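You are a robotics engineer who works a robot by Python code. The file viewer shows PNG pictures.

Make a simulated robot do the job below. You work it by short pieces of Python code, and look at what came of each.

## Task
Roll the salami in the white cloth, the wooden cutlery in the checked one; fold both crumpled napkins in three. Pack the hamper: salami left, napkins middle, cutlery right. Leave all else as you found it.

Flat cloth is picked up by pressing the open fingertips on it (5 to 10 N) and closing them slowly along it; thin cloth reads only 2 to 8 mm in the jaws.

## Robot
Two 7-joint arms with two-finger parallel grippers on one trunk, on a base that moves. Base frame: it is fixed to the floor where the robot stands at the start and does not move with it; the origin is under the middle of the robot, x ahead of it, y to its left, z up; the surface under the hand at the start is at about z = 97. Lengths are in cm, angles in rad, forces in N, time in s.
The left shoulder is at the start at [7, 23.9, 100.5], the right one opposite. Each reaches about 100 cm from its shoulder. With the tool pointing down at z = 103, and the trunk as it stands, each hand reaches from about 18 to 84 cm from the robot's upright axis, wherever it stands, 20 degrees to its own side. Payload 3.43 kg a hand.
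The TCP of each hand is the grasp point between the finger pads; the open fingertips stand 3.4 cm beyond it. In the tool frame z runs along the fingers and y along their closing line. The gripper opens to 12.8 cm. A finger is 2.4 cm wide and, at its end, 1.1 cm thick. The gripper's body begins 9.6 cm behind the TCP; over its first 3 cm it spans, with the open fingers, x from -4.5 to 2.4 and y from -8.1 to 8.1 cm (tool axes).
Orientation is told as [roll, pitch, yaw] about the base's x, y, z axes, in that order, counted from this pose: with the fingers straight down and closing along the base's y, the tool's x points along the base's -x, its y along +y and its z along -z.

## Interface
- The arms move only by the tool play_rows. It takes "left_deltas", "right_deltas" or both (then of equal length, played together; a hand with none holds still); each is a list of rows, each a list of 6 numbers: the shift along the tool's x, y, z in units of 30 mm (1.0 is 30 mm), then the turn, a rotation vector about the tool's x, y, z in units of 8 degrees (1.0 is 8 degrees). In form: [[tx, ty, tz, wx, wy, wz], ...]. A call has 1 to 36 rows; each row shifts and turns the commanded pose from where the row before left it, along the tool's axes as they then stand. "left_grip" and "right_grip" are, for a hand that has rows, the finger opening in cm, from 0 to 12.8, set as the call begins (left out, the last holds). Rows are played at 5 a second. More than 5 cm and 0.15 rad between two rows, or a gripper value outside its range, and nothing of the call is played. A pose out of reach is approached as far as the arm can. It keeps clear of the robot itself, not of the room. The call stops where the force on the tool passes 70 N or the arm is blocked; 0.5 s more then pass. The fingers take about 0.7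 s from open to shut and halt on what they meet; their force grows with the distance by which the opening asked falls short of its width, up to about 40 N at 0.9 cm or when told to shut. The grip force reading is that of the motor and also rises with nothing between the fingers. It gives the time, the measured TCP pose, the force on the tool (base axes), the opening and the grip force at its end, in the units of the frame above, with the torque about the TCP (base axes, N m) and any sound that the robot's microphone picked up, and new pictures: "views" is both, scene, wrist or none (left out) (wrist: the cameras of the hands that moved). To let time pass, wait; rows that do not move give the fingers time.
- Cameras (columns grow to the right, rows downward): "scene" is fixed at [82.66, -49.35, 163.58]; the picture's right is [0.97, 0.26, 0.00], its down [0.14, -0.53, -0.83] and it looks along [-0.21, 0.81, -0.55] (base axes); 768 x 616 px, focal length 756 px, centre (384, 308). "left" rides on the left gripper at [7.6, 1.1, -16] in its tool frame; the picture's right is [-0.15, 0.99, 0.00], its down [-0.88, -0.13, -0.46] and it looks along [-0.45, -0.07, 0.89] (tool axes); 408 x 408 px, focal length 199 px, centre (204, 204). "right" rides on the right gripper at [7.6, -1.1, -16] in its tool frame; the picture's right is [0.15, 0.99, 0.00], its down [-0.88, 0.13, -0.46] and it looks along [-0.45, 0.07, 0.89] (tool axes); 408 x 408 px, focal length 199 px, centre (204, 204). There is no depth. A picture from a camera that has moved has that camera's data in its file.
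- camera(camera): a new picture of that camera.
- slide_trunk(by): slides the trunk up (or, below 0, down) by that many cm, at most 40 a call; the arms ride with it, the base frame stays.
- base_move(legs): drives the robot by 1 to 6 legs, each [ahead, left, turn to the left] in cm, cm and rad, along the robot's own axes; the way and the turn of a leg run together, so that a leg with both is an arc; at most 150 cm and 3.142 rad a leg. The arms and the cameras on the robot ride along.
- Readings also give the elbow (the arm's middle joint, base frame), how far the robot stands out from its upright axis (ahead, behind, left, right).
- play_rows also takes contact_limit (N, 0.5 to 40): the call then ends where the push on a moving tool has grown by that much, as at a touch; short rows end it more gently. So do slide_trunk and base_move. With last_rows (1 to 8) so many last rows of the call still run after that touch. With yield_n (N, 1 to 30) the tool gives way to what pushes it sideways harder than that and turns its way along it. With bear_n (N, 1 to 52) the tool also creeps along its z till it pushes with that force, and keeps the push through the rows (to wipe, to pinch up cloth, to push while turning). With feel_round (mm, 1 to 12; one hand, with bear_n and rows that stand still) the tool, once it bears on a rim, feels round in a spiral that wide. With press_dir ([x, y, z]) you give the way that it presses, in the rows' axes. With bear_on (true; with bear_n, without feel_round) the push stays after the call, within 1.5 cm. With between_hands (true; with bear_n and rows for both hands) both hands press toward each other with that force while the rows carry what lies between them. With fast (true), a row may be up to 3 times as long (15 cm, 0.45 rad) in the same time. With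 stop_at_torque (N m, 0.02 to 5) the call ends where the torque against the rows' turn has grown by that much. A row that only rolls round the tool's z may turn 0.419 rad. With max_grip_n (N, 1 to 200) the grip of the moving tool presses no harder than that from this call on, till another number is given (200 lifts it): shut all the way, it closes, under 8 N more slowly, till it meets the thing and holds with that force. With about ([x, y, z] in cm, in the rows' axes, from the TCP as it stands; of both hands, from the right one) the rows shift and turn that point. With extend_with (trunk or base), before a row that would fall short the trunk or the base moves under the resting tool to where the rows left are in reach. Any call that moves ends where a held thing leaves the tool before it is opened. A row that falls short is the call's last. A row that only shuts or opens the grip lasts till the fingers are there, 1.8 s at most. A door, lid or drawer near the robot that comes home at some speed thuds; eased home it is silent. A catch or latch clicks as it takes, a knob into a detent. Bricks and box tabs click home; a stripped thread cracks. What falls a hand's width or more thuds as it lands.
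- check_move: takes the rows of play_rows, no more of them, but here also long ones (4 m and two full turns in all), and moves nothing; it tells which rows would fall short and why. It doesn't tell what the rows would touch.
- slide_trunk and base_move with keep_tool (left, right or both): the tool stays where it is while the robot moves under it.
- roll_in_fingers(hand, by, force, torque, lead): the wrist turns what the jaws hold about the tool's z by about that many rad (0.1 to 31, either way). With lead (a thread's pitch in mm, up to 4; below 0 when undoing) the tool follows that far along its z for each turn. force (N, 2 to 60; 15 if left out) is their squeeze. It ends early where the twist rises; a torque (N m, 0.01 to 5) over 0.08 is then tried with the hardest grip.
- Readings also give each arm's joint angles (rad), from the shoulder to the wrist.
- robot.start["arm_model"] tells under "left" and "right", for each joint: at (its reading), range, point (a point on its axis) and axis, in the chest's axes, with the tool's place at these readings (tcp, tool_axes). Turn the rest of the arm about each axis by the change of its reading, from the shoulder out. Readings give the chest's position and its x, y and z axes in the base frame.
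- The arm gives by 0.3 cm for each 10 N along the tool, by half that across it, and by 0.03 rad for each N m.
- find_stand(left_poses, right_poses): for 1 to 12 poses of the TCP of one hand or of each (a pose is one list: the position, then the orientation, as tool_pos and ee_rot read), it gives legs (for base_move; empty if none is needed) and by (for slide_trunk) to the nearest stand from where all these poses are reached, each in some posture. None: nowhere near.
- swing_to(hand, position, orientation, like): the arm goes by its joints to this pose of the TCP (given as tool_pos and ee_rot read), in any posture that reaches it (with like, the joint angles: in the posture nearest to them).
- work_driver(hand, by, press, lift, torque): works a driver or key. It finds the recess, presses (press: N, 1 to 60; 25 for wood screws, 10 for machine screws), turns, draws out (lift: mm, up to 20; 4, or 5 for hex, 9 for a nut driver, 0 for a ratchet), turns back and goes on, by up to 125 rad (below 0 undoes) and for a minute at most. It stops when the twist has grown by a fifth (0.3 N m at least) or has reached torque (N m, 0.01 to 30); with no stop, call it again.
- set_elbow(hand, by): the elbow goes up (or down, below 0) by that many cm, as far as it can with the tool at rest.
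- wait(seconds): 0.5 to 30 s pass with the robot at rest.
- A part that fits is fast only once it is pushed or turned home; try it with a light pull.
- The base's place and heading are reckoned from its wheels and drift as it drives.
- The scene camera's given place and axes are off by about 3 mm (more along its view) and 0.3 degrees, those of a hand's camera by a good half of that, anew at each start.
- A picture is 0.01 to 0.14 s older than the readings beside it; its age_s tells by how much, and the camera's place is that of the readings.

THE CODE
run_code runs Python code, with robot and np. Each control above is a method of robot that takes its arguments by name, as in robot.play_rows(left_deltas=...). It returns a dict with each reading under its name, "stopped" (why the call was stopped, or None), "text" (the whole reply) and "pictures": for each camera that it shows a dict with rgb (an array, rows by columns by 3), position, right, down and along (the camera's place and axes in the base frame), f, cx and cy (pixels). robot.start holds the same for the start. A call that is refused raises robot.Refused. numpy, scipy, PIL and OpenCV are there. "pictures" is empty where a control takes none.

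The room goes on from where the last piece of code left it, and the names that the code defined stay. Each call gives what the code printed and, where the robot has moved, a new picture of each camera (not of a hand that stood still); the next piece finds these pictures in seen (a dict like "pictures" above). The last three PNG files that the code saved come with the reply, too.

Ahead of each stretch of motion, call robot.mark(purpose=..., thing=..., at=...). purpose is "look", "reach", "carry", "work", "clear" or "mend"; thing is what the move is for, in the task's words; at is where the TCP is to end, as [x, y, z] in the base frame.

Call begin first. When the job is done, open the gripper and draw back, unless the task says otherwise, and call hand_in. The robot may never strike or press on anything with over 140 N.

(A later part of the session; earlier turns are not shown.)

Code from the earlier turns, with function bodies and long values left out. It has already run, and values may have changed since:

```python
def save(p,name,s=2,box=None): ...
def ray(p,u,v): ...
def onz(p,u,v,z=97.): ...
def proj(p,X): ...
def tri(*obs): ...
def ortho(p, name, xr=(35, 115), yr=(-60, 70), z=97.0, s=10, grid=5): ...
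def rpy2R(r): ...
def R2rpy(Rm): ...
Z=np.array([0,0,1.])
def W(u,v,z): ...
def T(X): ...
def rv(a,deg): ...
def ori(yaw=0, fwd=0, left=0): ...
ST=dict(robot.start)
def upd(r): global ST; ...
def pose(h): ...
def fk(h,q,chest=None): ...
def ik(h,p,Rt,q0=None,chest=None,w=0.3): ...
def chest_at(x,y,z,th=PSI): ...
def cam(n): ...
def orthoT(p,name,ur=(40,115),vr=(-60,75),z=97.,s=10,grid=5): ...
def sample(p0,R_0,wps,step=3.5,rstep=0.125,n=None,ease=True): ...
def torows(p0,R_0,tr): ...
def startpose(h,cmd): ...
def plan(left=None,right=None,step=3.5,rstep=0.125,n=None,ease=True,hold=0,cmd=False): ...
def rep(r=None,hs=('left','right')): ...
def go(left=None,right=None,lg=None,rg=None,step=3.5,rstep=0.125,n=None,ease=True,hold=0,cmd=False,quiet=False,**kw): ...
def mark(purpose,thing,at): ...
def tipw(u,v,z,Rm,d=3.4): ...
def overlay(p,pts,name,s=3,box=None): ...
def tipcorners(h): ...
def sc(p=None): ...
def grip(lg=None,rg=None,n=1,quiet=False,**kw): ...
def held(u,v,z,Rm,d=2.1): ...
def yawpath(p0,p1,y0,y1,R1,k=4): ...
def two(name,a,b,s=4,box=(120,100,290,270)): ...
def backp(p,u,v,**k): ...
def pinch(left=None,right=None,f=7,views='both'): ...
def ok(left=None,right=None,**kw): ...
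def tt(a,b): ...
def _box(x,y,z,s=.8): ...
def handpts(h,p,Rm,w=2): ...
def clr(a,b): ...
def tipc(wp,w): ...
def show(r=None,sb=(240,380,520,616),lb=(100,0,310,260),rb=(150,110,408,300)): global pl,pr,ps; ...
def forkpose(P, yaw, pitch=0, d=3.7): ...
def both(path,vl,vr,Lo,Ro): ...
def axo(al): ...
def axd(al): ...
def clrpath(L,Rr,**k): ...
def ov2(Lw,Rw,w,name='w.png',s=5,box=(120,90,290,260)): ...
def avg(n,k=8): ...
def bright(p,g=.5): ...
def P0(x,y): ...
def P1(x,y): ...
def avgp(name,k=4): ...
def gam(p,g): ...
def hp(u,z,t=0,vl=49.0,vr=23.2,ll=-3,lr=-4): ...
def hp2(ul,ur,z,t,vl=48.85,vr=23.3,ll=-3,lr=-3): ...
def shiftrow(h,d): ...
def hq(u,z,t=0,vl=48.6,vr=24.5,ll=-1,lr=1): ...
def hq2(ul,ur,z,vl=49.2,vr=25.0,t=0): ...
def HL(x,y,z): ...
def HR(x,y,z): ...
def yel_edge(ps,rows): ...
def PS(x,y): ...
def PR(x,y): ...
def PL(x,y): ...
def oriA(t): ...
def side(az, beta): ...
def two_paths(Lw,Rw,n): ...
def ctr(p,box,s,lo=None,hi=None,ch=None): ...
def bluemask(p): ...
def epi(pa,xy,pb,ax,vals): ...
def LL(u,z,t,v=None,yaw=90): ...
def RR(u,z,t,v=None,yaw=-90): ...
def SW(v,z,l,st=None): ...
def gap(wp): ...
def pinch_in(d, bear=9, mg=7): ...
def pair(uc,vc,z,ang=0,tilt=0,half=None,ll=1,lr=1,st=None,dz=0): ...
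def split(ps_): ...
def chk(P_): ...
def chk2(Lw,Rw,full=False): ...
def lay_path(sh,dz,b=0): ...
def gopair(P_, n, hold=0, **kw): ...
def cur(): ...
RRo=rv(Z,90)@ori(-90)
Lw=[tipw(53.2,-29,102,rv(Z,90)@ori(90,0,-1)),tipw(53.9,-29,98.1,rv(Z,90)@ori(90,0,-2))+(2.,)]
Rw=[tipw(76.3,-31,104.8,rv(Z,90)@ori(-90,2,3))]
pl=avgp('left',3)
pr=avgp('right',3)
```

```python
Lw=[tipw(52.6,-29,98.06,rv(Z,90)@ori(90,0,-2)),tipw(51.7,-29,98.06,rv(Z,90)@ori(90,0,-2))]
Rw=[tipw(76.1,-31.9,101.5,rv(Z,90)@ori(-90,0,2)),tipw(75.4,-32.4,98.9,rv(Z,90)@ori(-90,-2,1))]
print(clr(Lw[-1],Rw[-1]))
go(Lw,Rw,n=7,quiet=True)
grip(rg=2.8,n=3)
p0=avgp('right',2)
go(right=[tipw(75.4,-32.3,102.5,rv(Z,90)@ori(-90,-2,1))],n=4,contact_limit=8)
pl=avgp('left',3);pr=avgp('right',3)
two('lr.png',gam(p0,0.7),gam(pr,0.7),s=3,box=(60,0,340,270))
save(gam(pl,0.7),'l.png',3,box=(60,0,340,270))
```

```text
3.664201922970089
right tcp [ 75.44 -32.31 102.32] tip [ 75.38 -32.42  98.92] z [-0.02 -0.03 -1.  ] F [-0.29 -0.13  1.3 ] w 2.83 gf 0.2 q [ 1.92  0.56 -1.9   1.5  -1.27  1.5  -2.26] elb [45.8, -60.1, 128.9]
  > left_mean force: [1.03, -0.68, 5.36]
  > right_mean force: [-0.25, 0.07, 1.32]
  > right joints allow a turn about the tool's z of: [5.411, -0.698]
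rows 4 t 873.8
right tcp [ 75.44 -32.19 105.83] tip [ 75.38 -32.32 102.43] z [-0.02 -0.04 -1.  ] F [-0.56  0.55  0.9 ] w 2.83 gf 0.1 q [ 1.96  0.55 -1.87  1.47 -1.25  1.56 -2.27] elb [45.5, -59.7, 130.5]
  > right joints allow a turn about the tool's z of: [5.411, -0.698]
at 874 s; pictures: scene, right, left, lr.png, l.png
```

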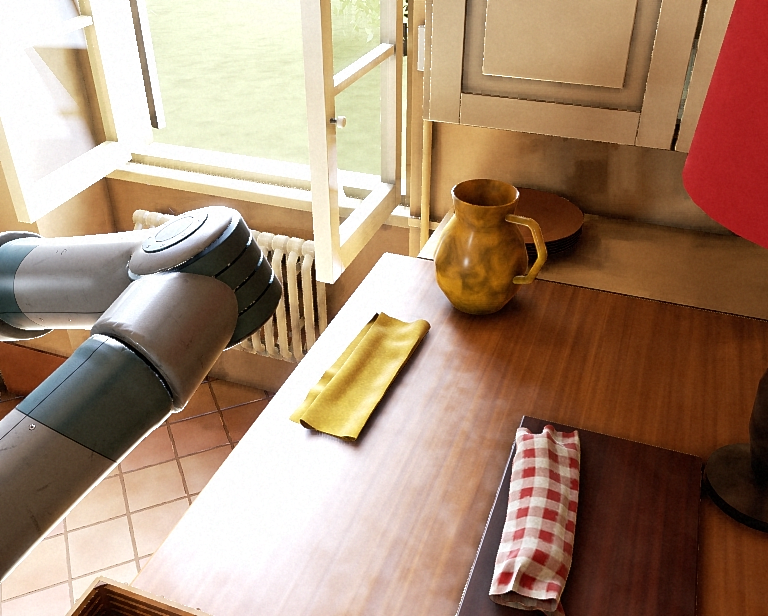

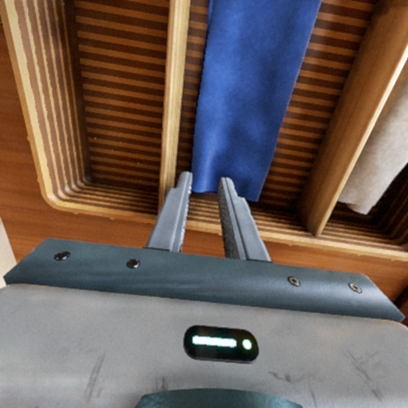

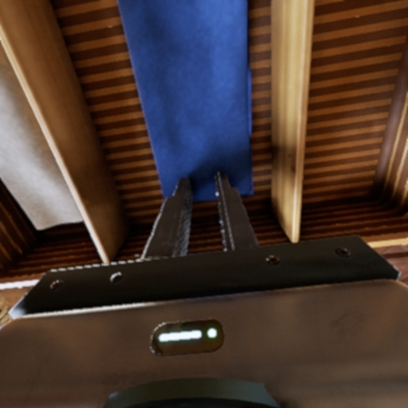

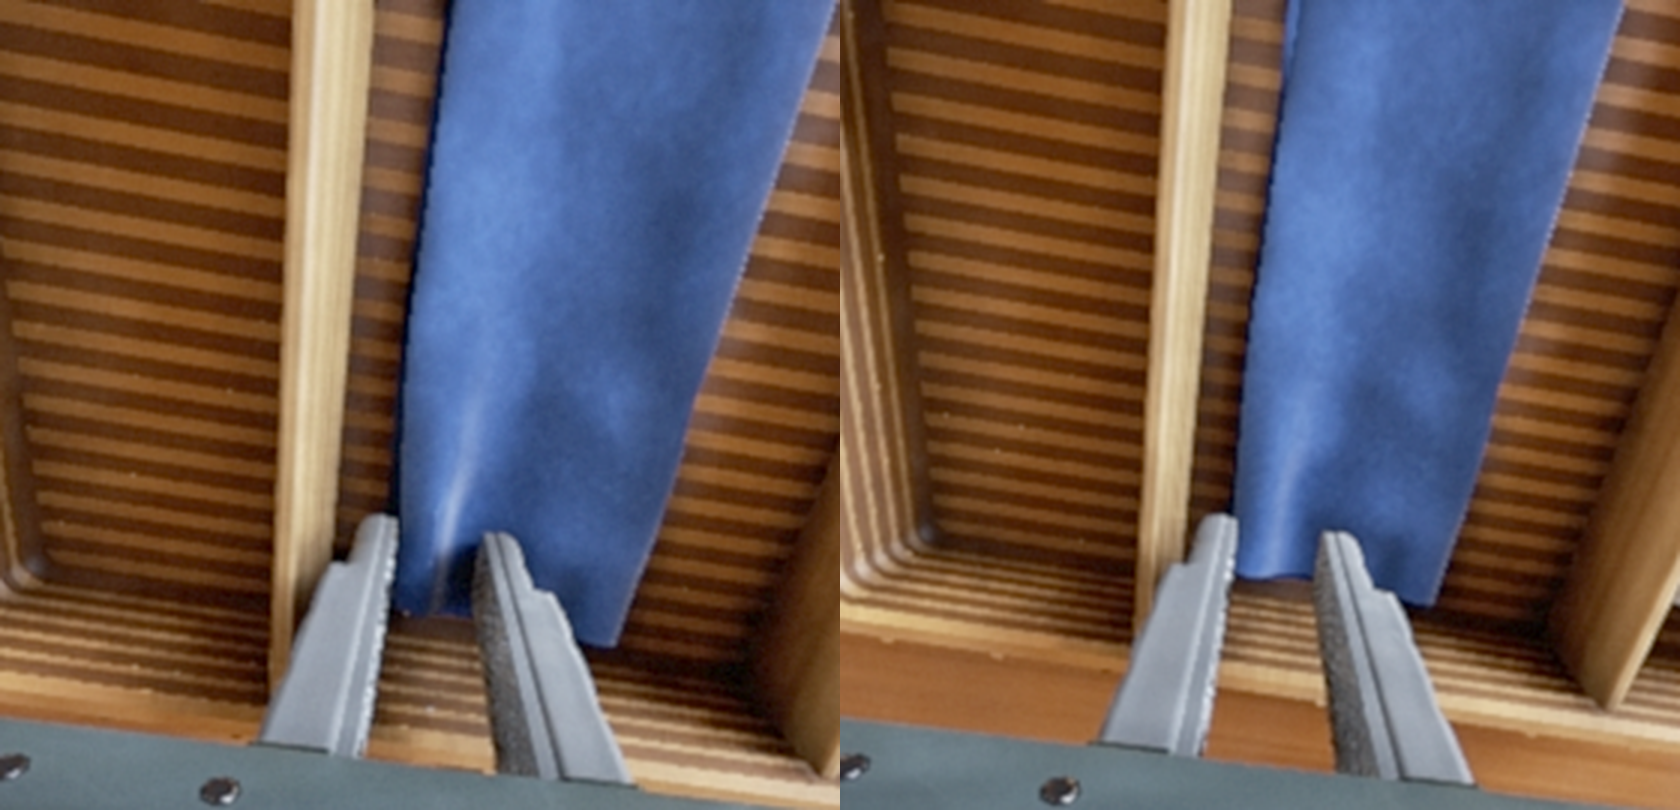

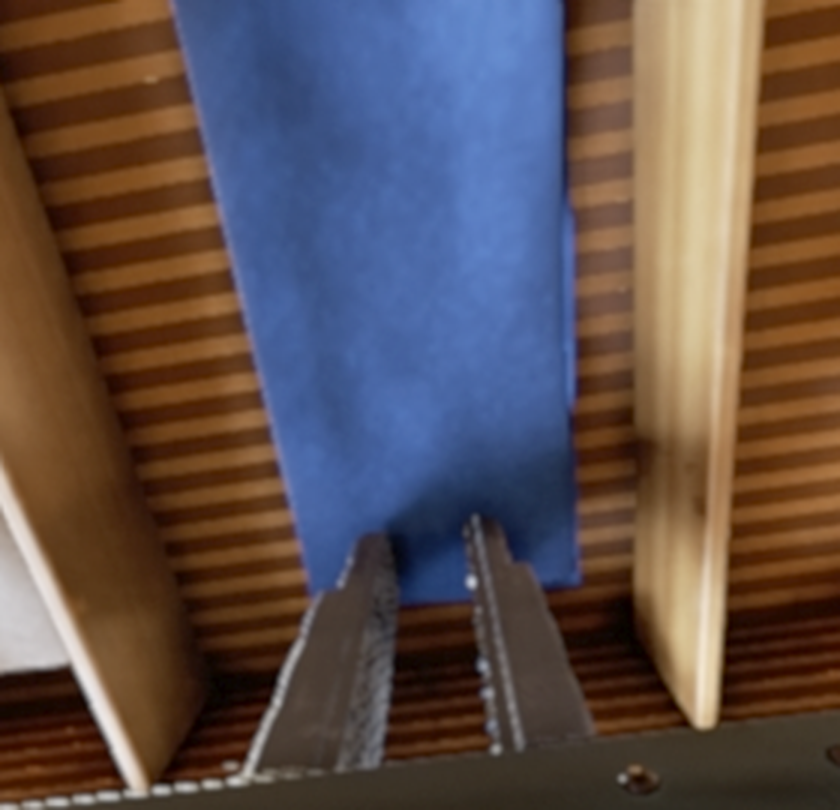

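```python
mark('clear','blue napkin',pair(63,-28,110,90)[0][0])
Lw,Rw=split([pair(63.4,-29.5,109.5,88)])
Lw=[tipw(51.7,-29,101,rv(Z,90)@ori(90,0,-2))]+Lw;Rw=[tipw(75.4,-32,105,rv(Z,90)@ori(-90,-1,1))]+Rw
go(Lw,Rw,lg=3.0,rg=3.0,quiet=True)
pl=avgp('left',3);pr=avgp('right',3)
orthoT(gam(pl,0.7),'ol.png',(45,69),(-40,-16),98.3,36,2)
orthoT(gam(pr,0.7),'or.png',(57,81),(-40,-16),98.3,36,2)
orthoT(gam(sc(avgp('scene',3)),0.9),'o.png',(44,68),(18,58),97.6,28,2)
for sh in (11,13,16):
    P_=[pair(62,-20,111,60),pair(58,-5,111,10),pair(54,25-sh,108,0),pair(53.5,37.5-sh,97.3,-3),pair(59,37.5-sh,106,0),pair(60,33-sh,122,0),pair(61,15-sh,122,20)]
    print(sh,chk(P_))
```

```text
11 ok
13 ok
16 ok
at 875 s; pictures: scene, right, left, ol.png, or.png, o.png
```

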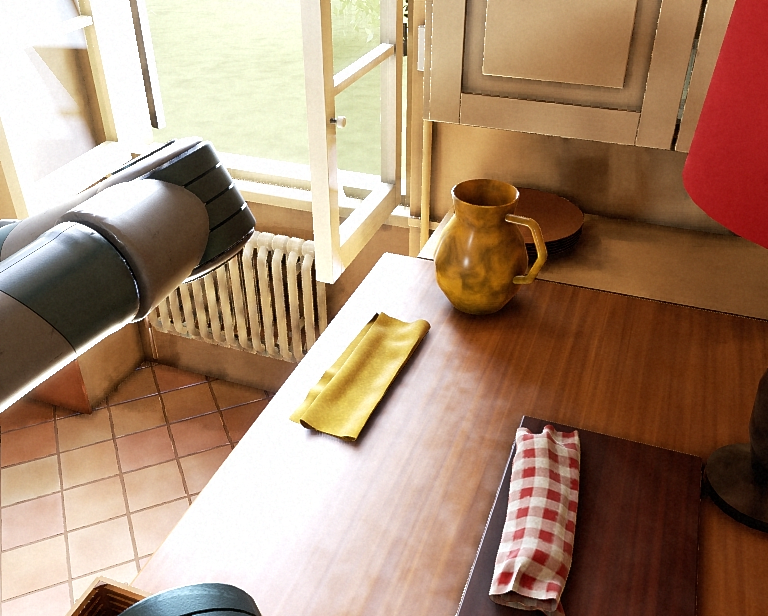

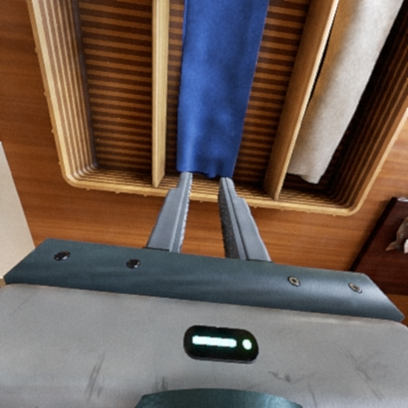

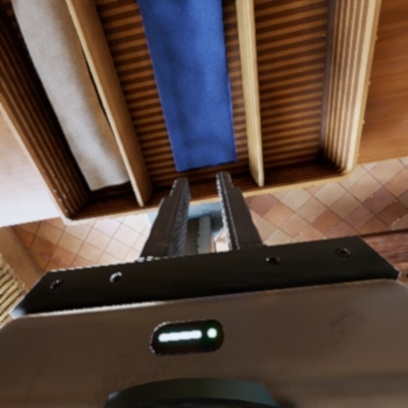

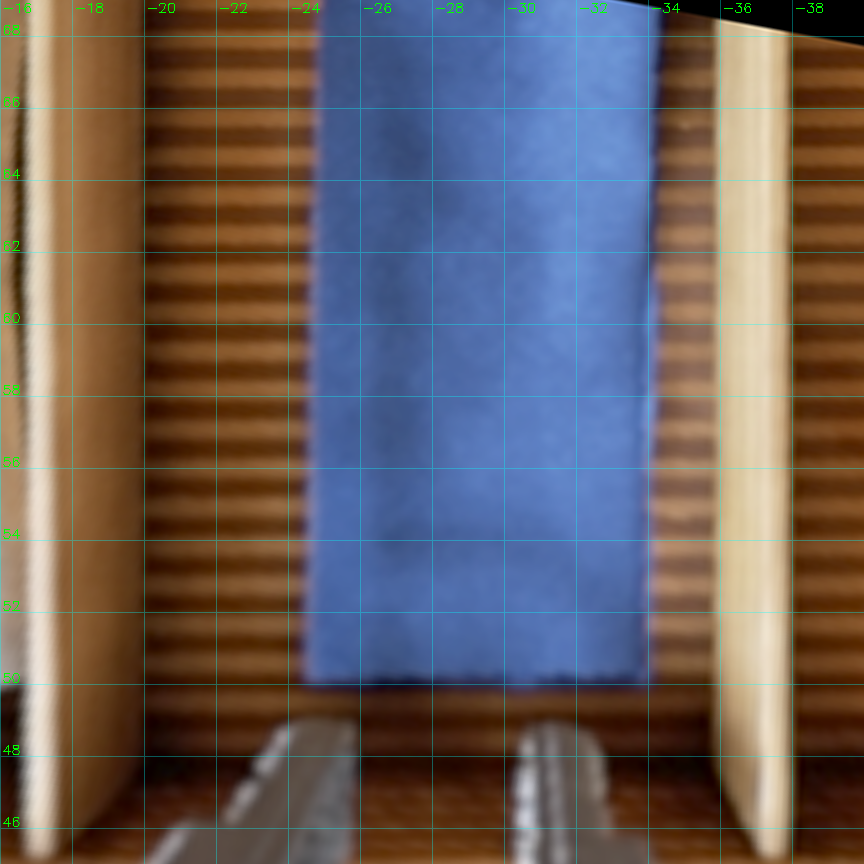

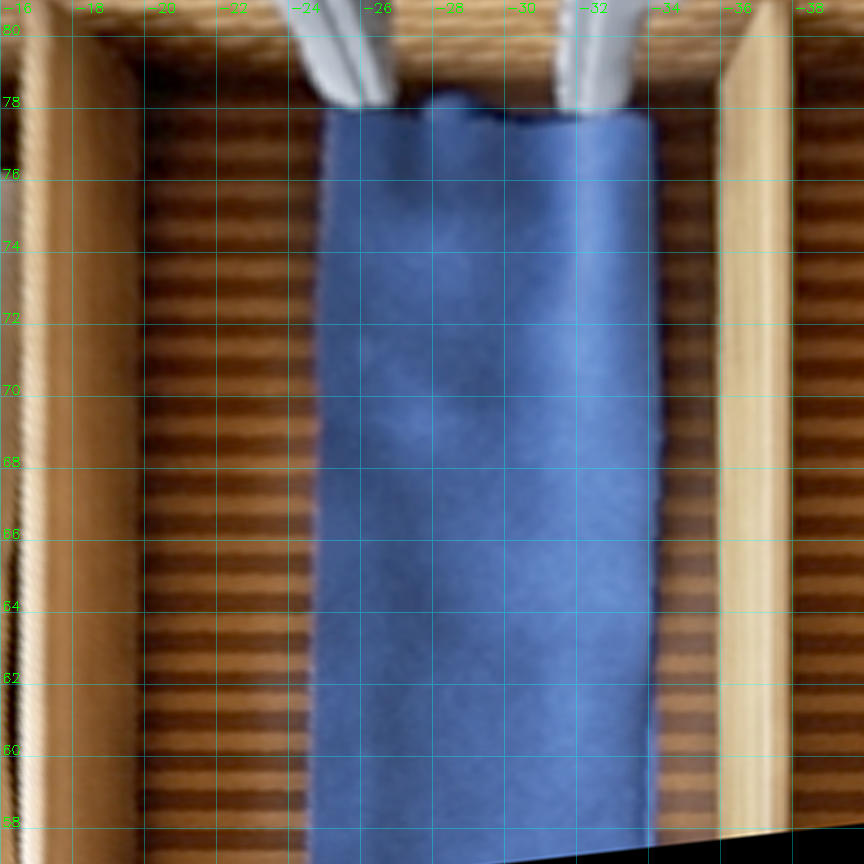

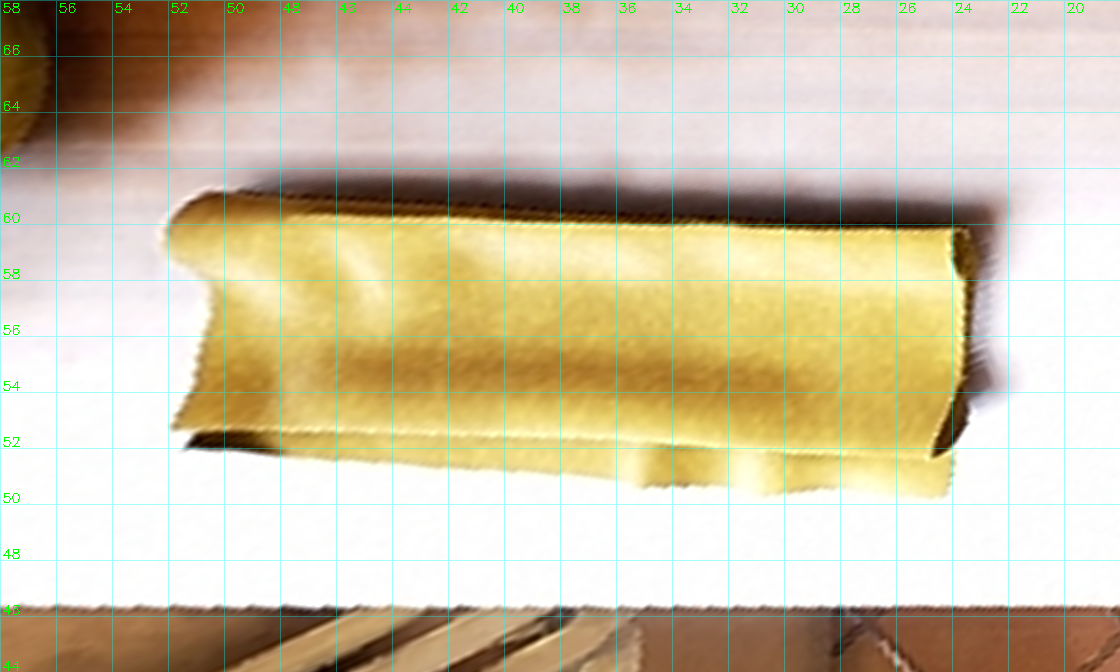

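```python
mark('reach','yellow napkin',pair(53.9,37.4,97.3,-3)[0][0])
r=upd(robot.base_move(legs=[[0,12,0]]));print(r['robot x, y, heading'],T(r['chest position']),r['stopped'])
HALF=12.05
r=gopair([cur(),[61,-2,111,55,0],[56.5,20,109,15,0],[54.2,34,105,0,0],[53.8,37.3,101.3,-3,0]],26,hold=0)
ps=avgp('scene',3);pl=avgp('left',4);pr=avgp('right',4)
orthoT(gam(pl,0.9),'ol.png',(47,65),(37,57),97.8,45,1)
orthoT(gam(pr,0.9),'or.png',(47,65),(18,38),97.8,45,1)
```

```text
[8.26, 0.16, -0.092] [  8.75   0.8  116.7 ] None
left tcp [ 54.43  49.38 104.65] tip [ 54.44  49.31 101.25] z [ 0.   -0.02 -1.  ] F [0.15 0.52 0.6 ] w 3.01 gf 0.0 q [ 1.69  1.37 -1.36  2.   -1.4   1.84 -0.97] elb [32.9, 63.4, 118.7]
right tcp [ 53.21  25.25 104.62] tip [ 53.21  25.3  101.22] z [ 0.    0.01 -1.  ] F [-0.34  0.37  0.9 ] w 2.83 gf 0.0 q [ 2.23 -0.31 -1.95  1.46 -0.82  1.14 -0.03] elb [46.7, -11.5, 140.0]
  > left joints allow a turn about the tool's z of: [1.92, -3.84]
  > right joints allow a turn about the tool's z of: [0.175, -3.142]
at 884 s; pictures: scene, right, left, ol.png, or.png
```

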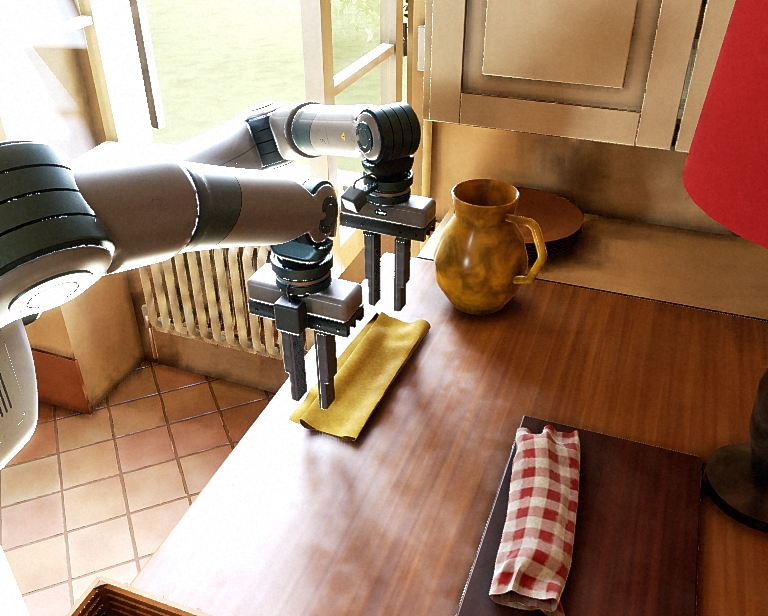

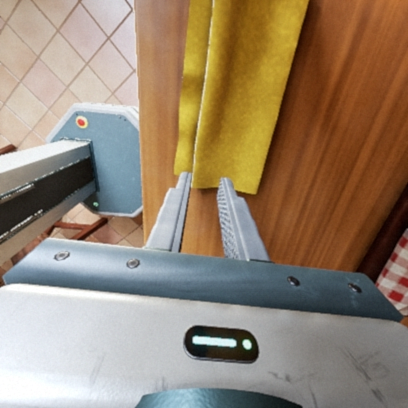

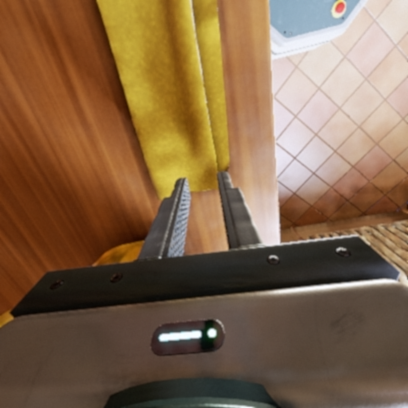

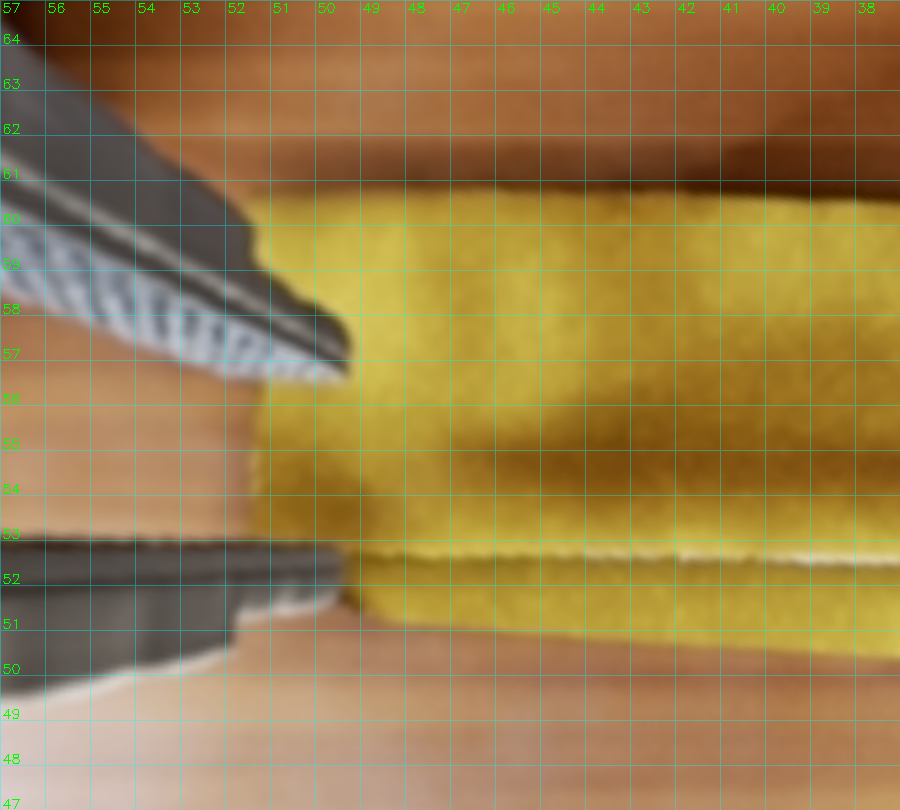

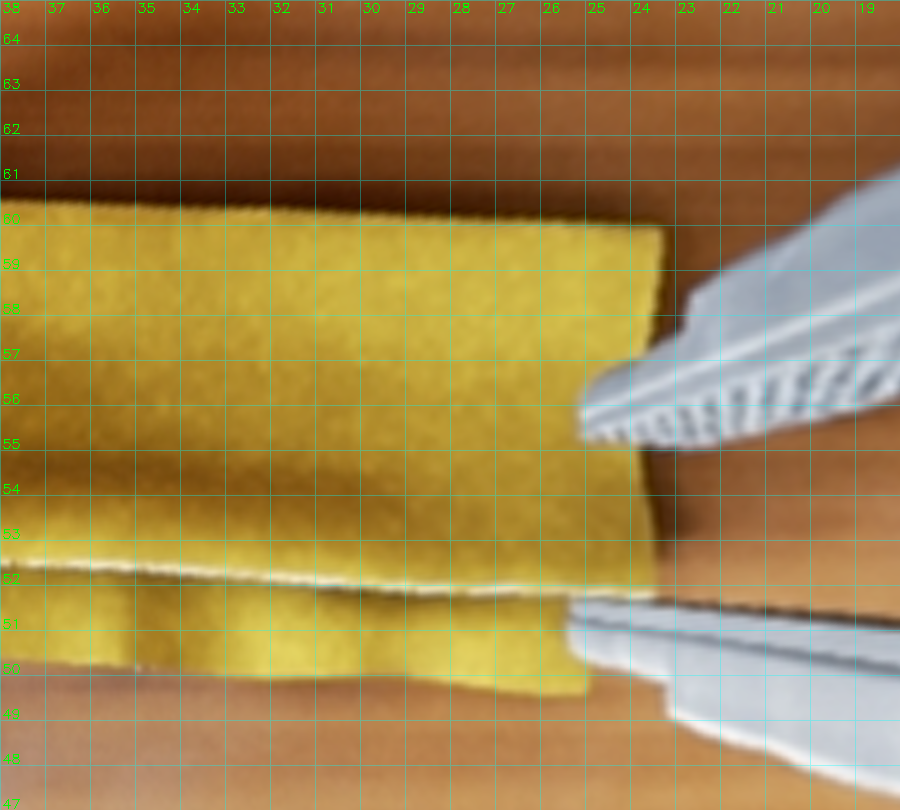

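```python
ps=avgp('scene',8);pl=avgp('left',8)
save(gam(ps,1.0),'s.png',12,box=(345,295,440,360))
save(gam(pl,0.8),'l.png',14,box=(185,140,255,205))
S=sc(ps)
for x,y in [(377,314),(381,312.5),(368,324)]: print([backp(S,x,y,z_=z).round(1) for z in (97.2,98,98.8)])
```

```text
[array([51.9, 51.6, 97.2]), array([52.4, 50.5, 98. ]), array([52.8, 49.4, 98.8])]
[array([52.4, 52.3, 97.2]), array([52.8, 51.1, 98. ]), array([53.2, 50. , 98.8])]
[array([51.6, 48.5, 97.2]), array([52.1, 47.5, 98. ]), array([52.5, 46.4, 98.8])]
at 884 s; pictures: s.png, l.png
```

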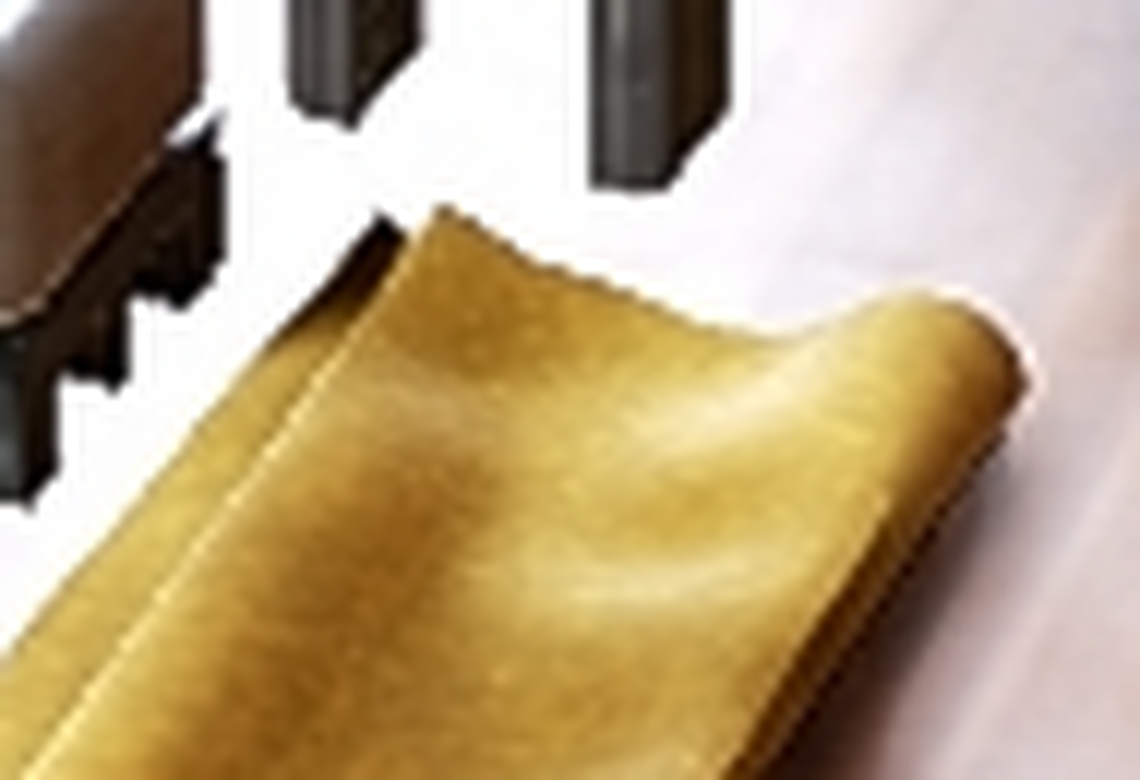

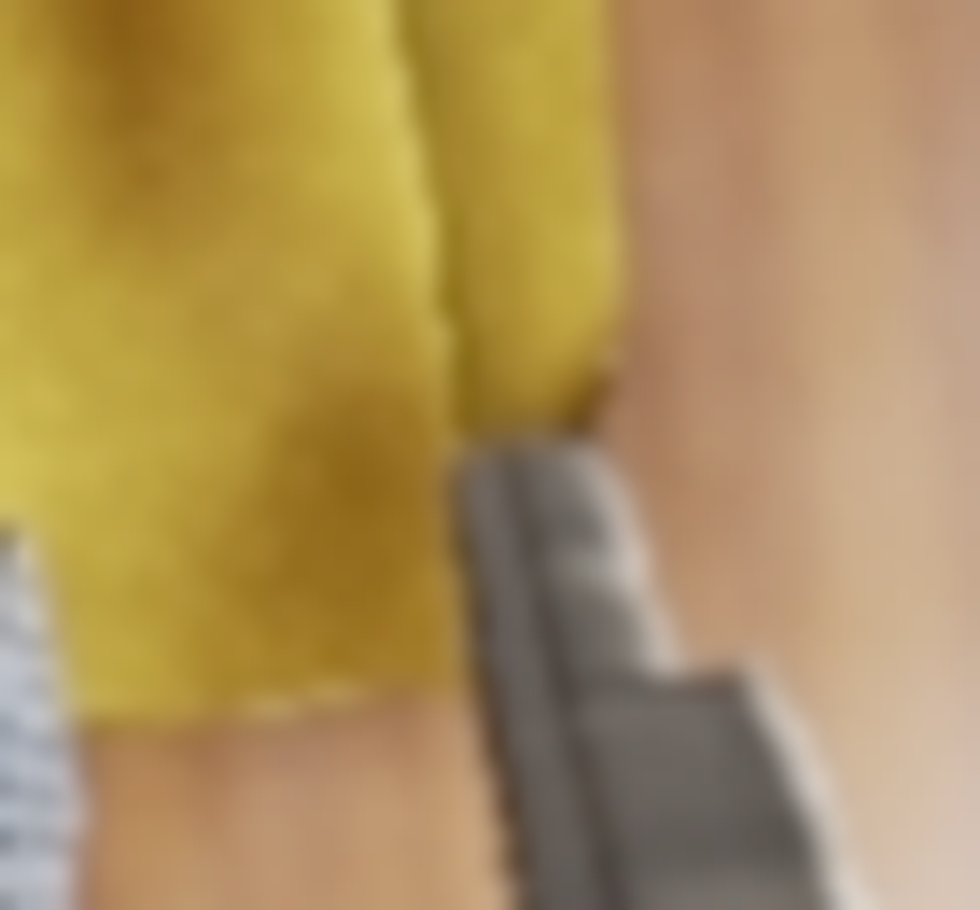

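```python
Lw=[tipw(53.75,48.5,99.3,ori(88)),tipw(53.75,48.5,97.3,ori(88))+(1.5,)];Rw=[tipw(52.9,25.1,99.3,ori(-92)),tipw(52.9,25.1,97.3,ori(-92))+(1.5,)]
print(clr(Lw[-1],Rw[-1]))
mark('reach','yellow napkin',Lw[-1][0])
if ok(Lw,Rw):
    go(Lw,Rw,lg=2.7,rg=2.7,quiet=True)
    r=grip(2.7,2.7,n=4,bear_n=6)
    if min(ST['left_force'][2],ST['right_force'][2])>4:
        grip(0,0,n=7,max_grip_n=7,bear_n=6)
ps=avgp('scene',2);pl=avgp('left',2);pr=avgp('right',2)
two('lr.png',gam(pl,0.9),gam(pr,0.9),s=4,box=(110,30,310,230))
save(gam(ps,0.9),'s.png',5,box=(260,280,450,460))
```

```text
2.415633079205823
left tcp [ 53.74  48.46 100.6 ] tip [53.76 48.47 97.2 ] z [ 0.01  0.   -1.  ] F [-0.51  1.05  7.1 ] w 2.7 gf 0.0 q [ 1.61  1.39 -1.39  2.07 -1.47  1.76 -0.92] elb [32.3, 63.7, 117.7]
right tcp [ 52.86  25.04 100.65] tip [52.87 25.05 97.25] z [ 0.  0. -1.] F [0.3  1.03 5.4 ] w 2.53 gf 0.1 q [ 2.18 -0.33 -2.    1.5  -0.87  1.08 -0.01] elb [47.6, -10.8, 138.2]
  > left_mean force: [-0.22, 0.62, 4.17]
  > right_mean force: [0.41, 0.44, 3.43]
  > left joints allow a turn about the tool's z of: [2.094, -3.84]
  > right joints allow a turn about the tool's z of: [0.175, -3.142]
left tcp [ 53.71  48.41 100.62] tip [53.71 48.43 97.22] z [ 0.  0. -1.] F [-0.99  0.81  6.7 ] w 0.2 gf 22.1 q [ 1.61  1.38 -1.39  2.07 -1.46  1.76 -0.91] elb [32.5, 63.6, 117.7]
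right tcp [ 52.82  25.05 100.66] tip [52.83 25.06 97.26] z [ 0.  0. -1.] F [-1.52  0.15  6.  ] w 0.24 gf 5.0 q [ 2.18 -0.33 -2.    1.49 -0.87  1.08 -0.01] elb [47.6, -10.7, 138.2]
  > left_mean force: [-1.04, 0.21, 6.2]
  > right_mean force: [-1.6, 0.45, 5.81]
  > left joints allow a turn about the tool's z of: [2.094, -3.84]
  > right joints allow a turn about the tool's z of: [0.175, -3.142]
at 890 s; pictures: scene, right, left, lr.png, s.png
```

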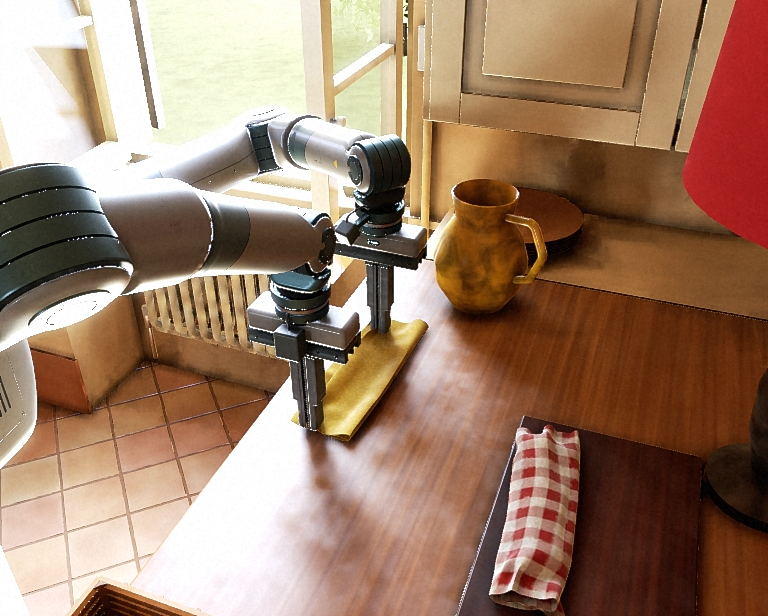

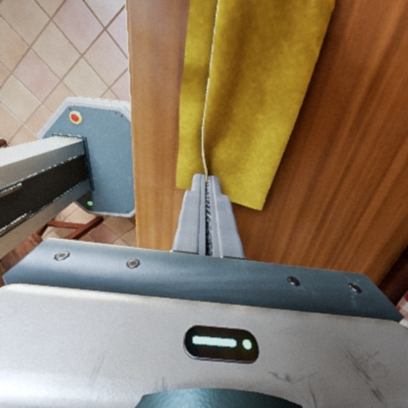

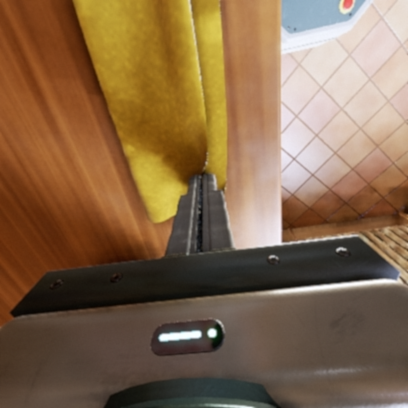

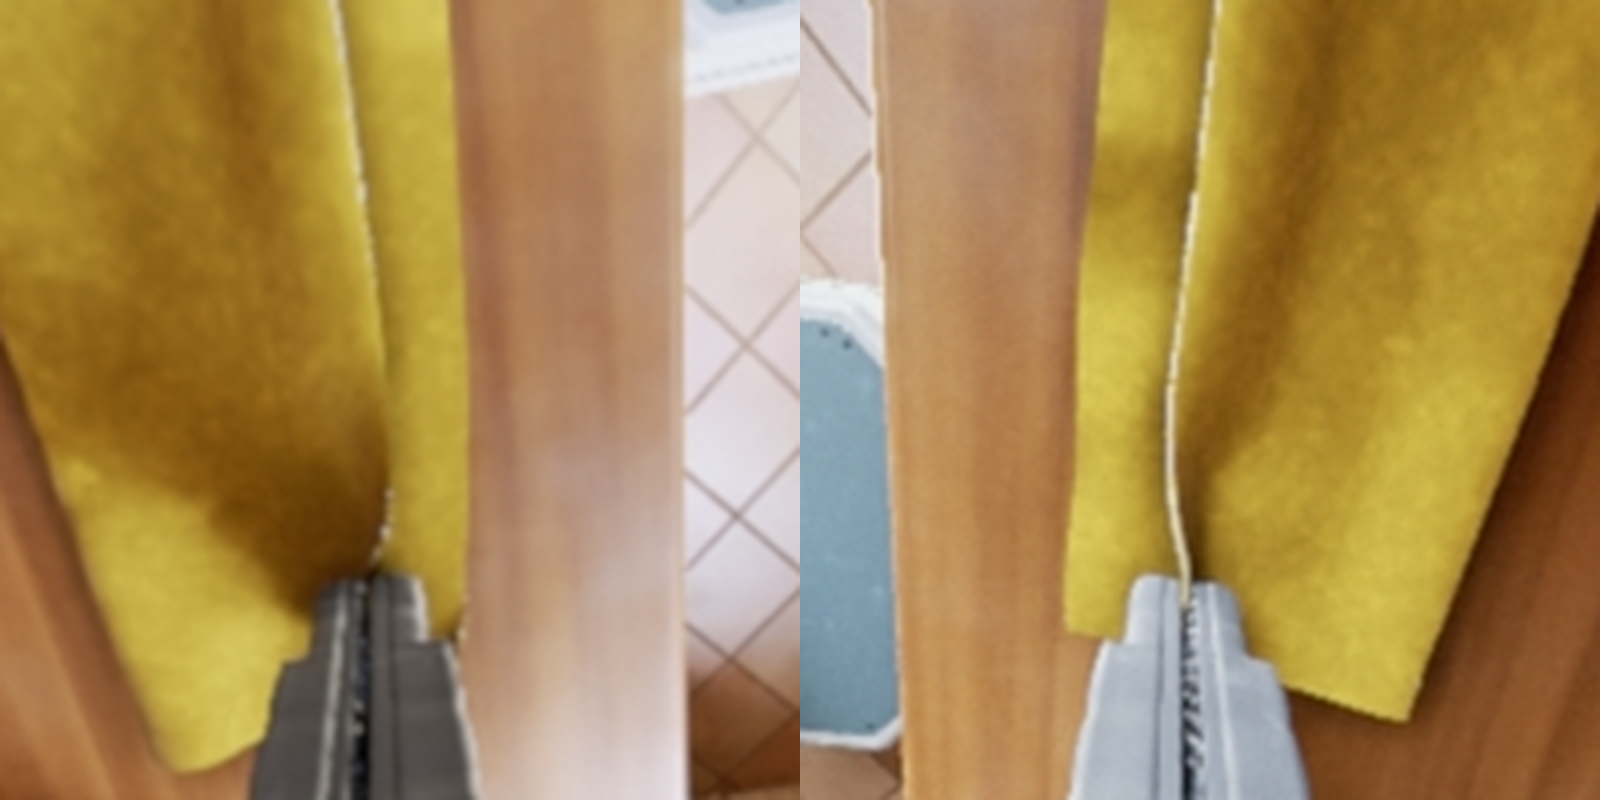

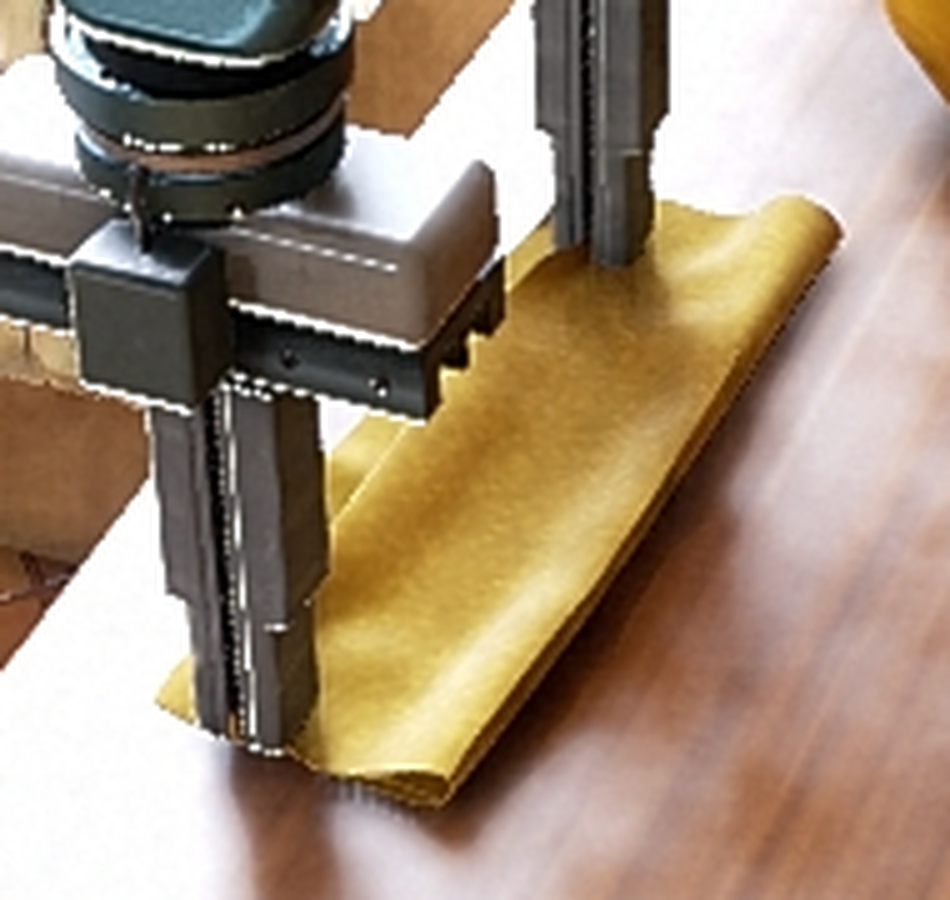

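```python
HALF=11.68
mark('carry','yellow napkin',pair(63.2,-31,100,90)[0][0])
c=cur();print(np.round(c,2))
r=gopair([c,[54.0,36.75,99,c[3],0],[55.8,36.7,101.5,c[3],0],[58.5,36.3,105.5,-2,0],[59.5,35,114,0,0],[60,28,122,3,0],[61,14,123.5,8,0]],20,hold=2,max_grip_n=20,left_grip=0,right_grip=0)
ps=avgp('scene',1);pl=avgp('left',2);pr=avgp('right',2)
save(gam(ps,0.8),'s.png',3,box=(120,200,460,616))
two('lr.png',gam(pl,0.9),gam(pr,0.9),s=3,box=(80,0,330,250))
```

```text
[53.27 36.74 97.24 -2.14  0.08]
left tcp [ 59.47  25.73 126.66] tip [ 59.45  25.65 123.26] z [-0.   -0.02 -1.  ] F [-0.31  0.07  0.1 ] w 0.19 gf 22.0 q [ 2.43  0.72 -1.88  1.72 -0.9   1.75 -0.48] elb [42.9, 47.1, 141.9]
right tcp [ 62.72   2.36 126.62] tip [ 62.7    2.41 123.22] z [-0.    0.01 -1.  ] F [-0.52  1.15  0.9 ] w 0.22 gf 20.7 q [ 2.35  0.19 -1.83  1.41 -0.8   1.62 -0.56] elb [43.4, -32.2, 146.2]
  > left_mean force: [0.03, 0.0, 0.24]
  > right_mean force: [-0.79, 0.93, 0.91]
  > left joints allow a turn about the tool's z of: [2.618, -3.84]
  > right joints allow a turn about the tool's z of: [4.014, -2.618]
at 895 s; pictures: scene, right, left, s.png, lr.png
```

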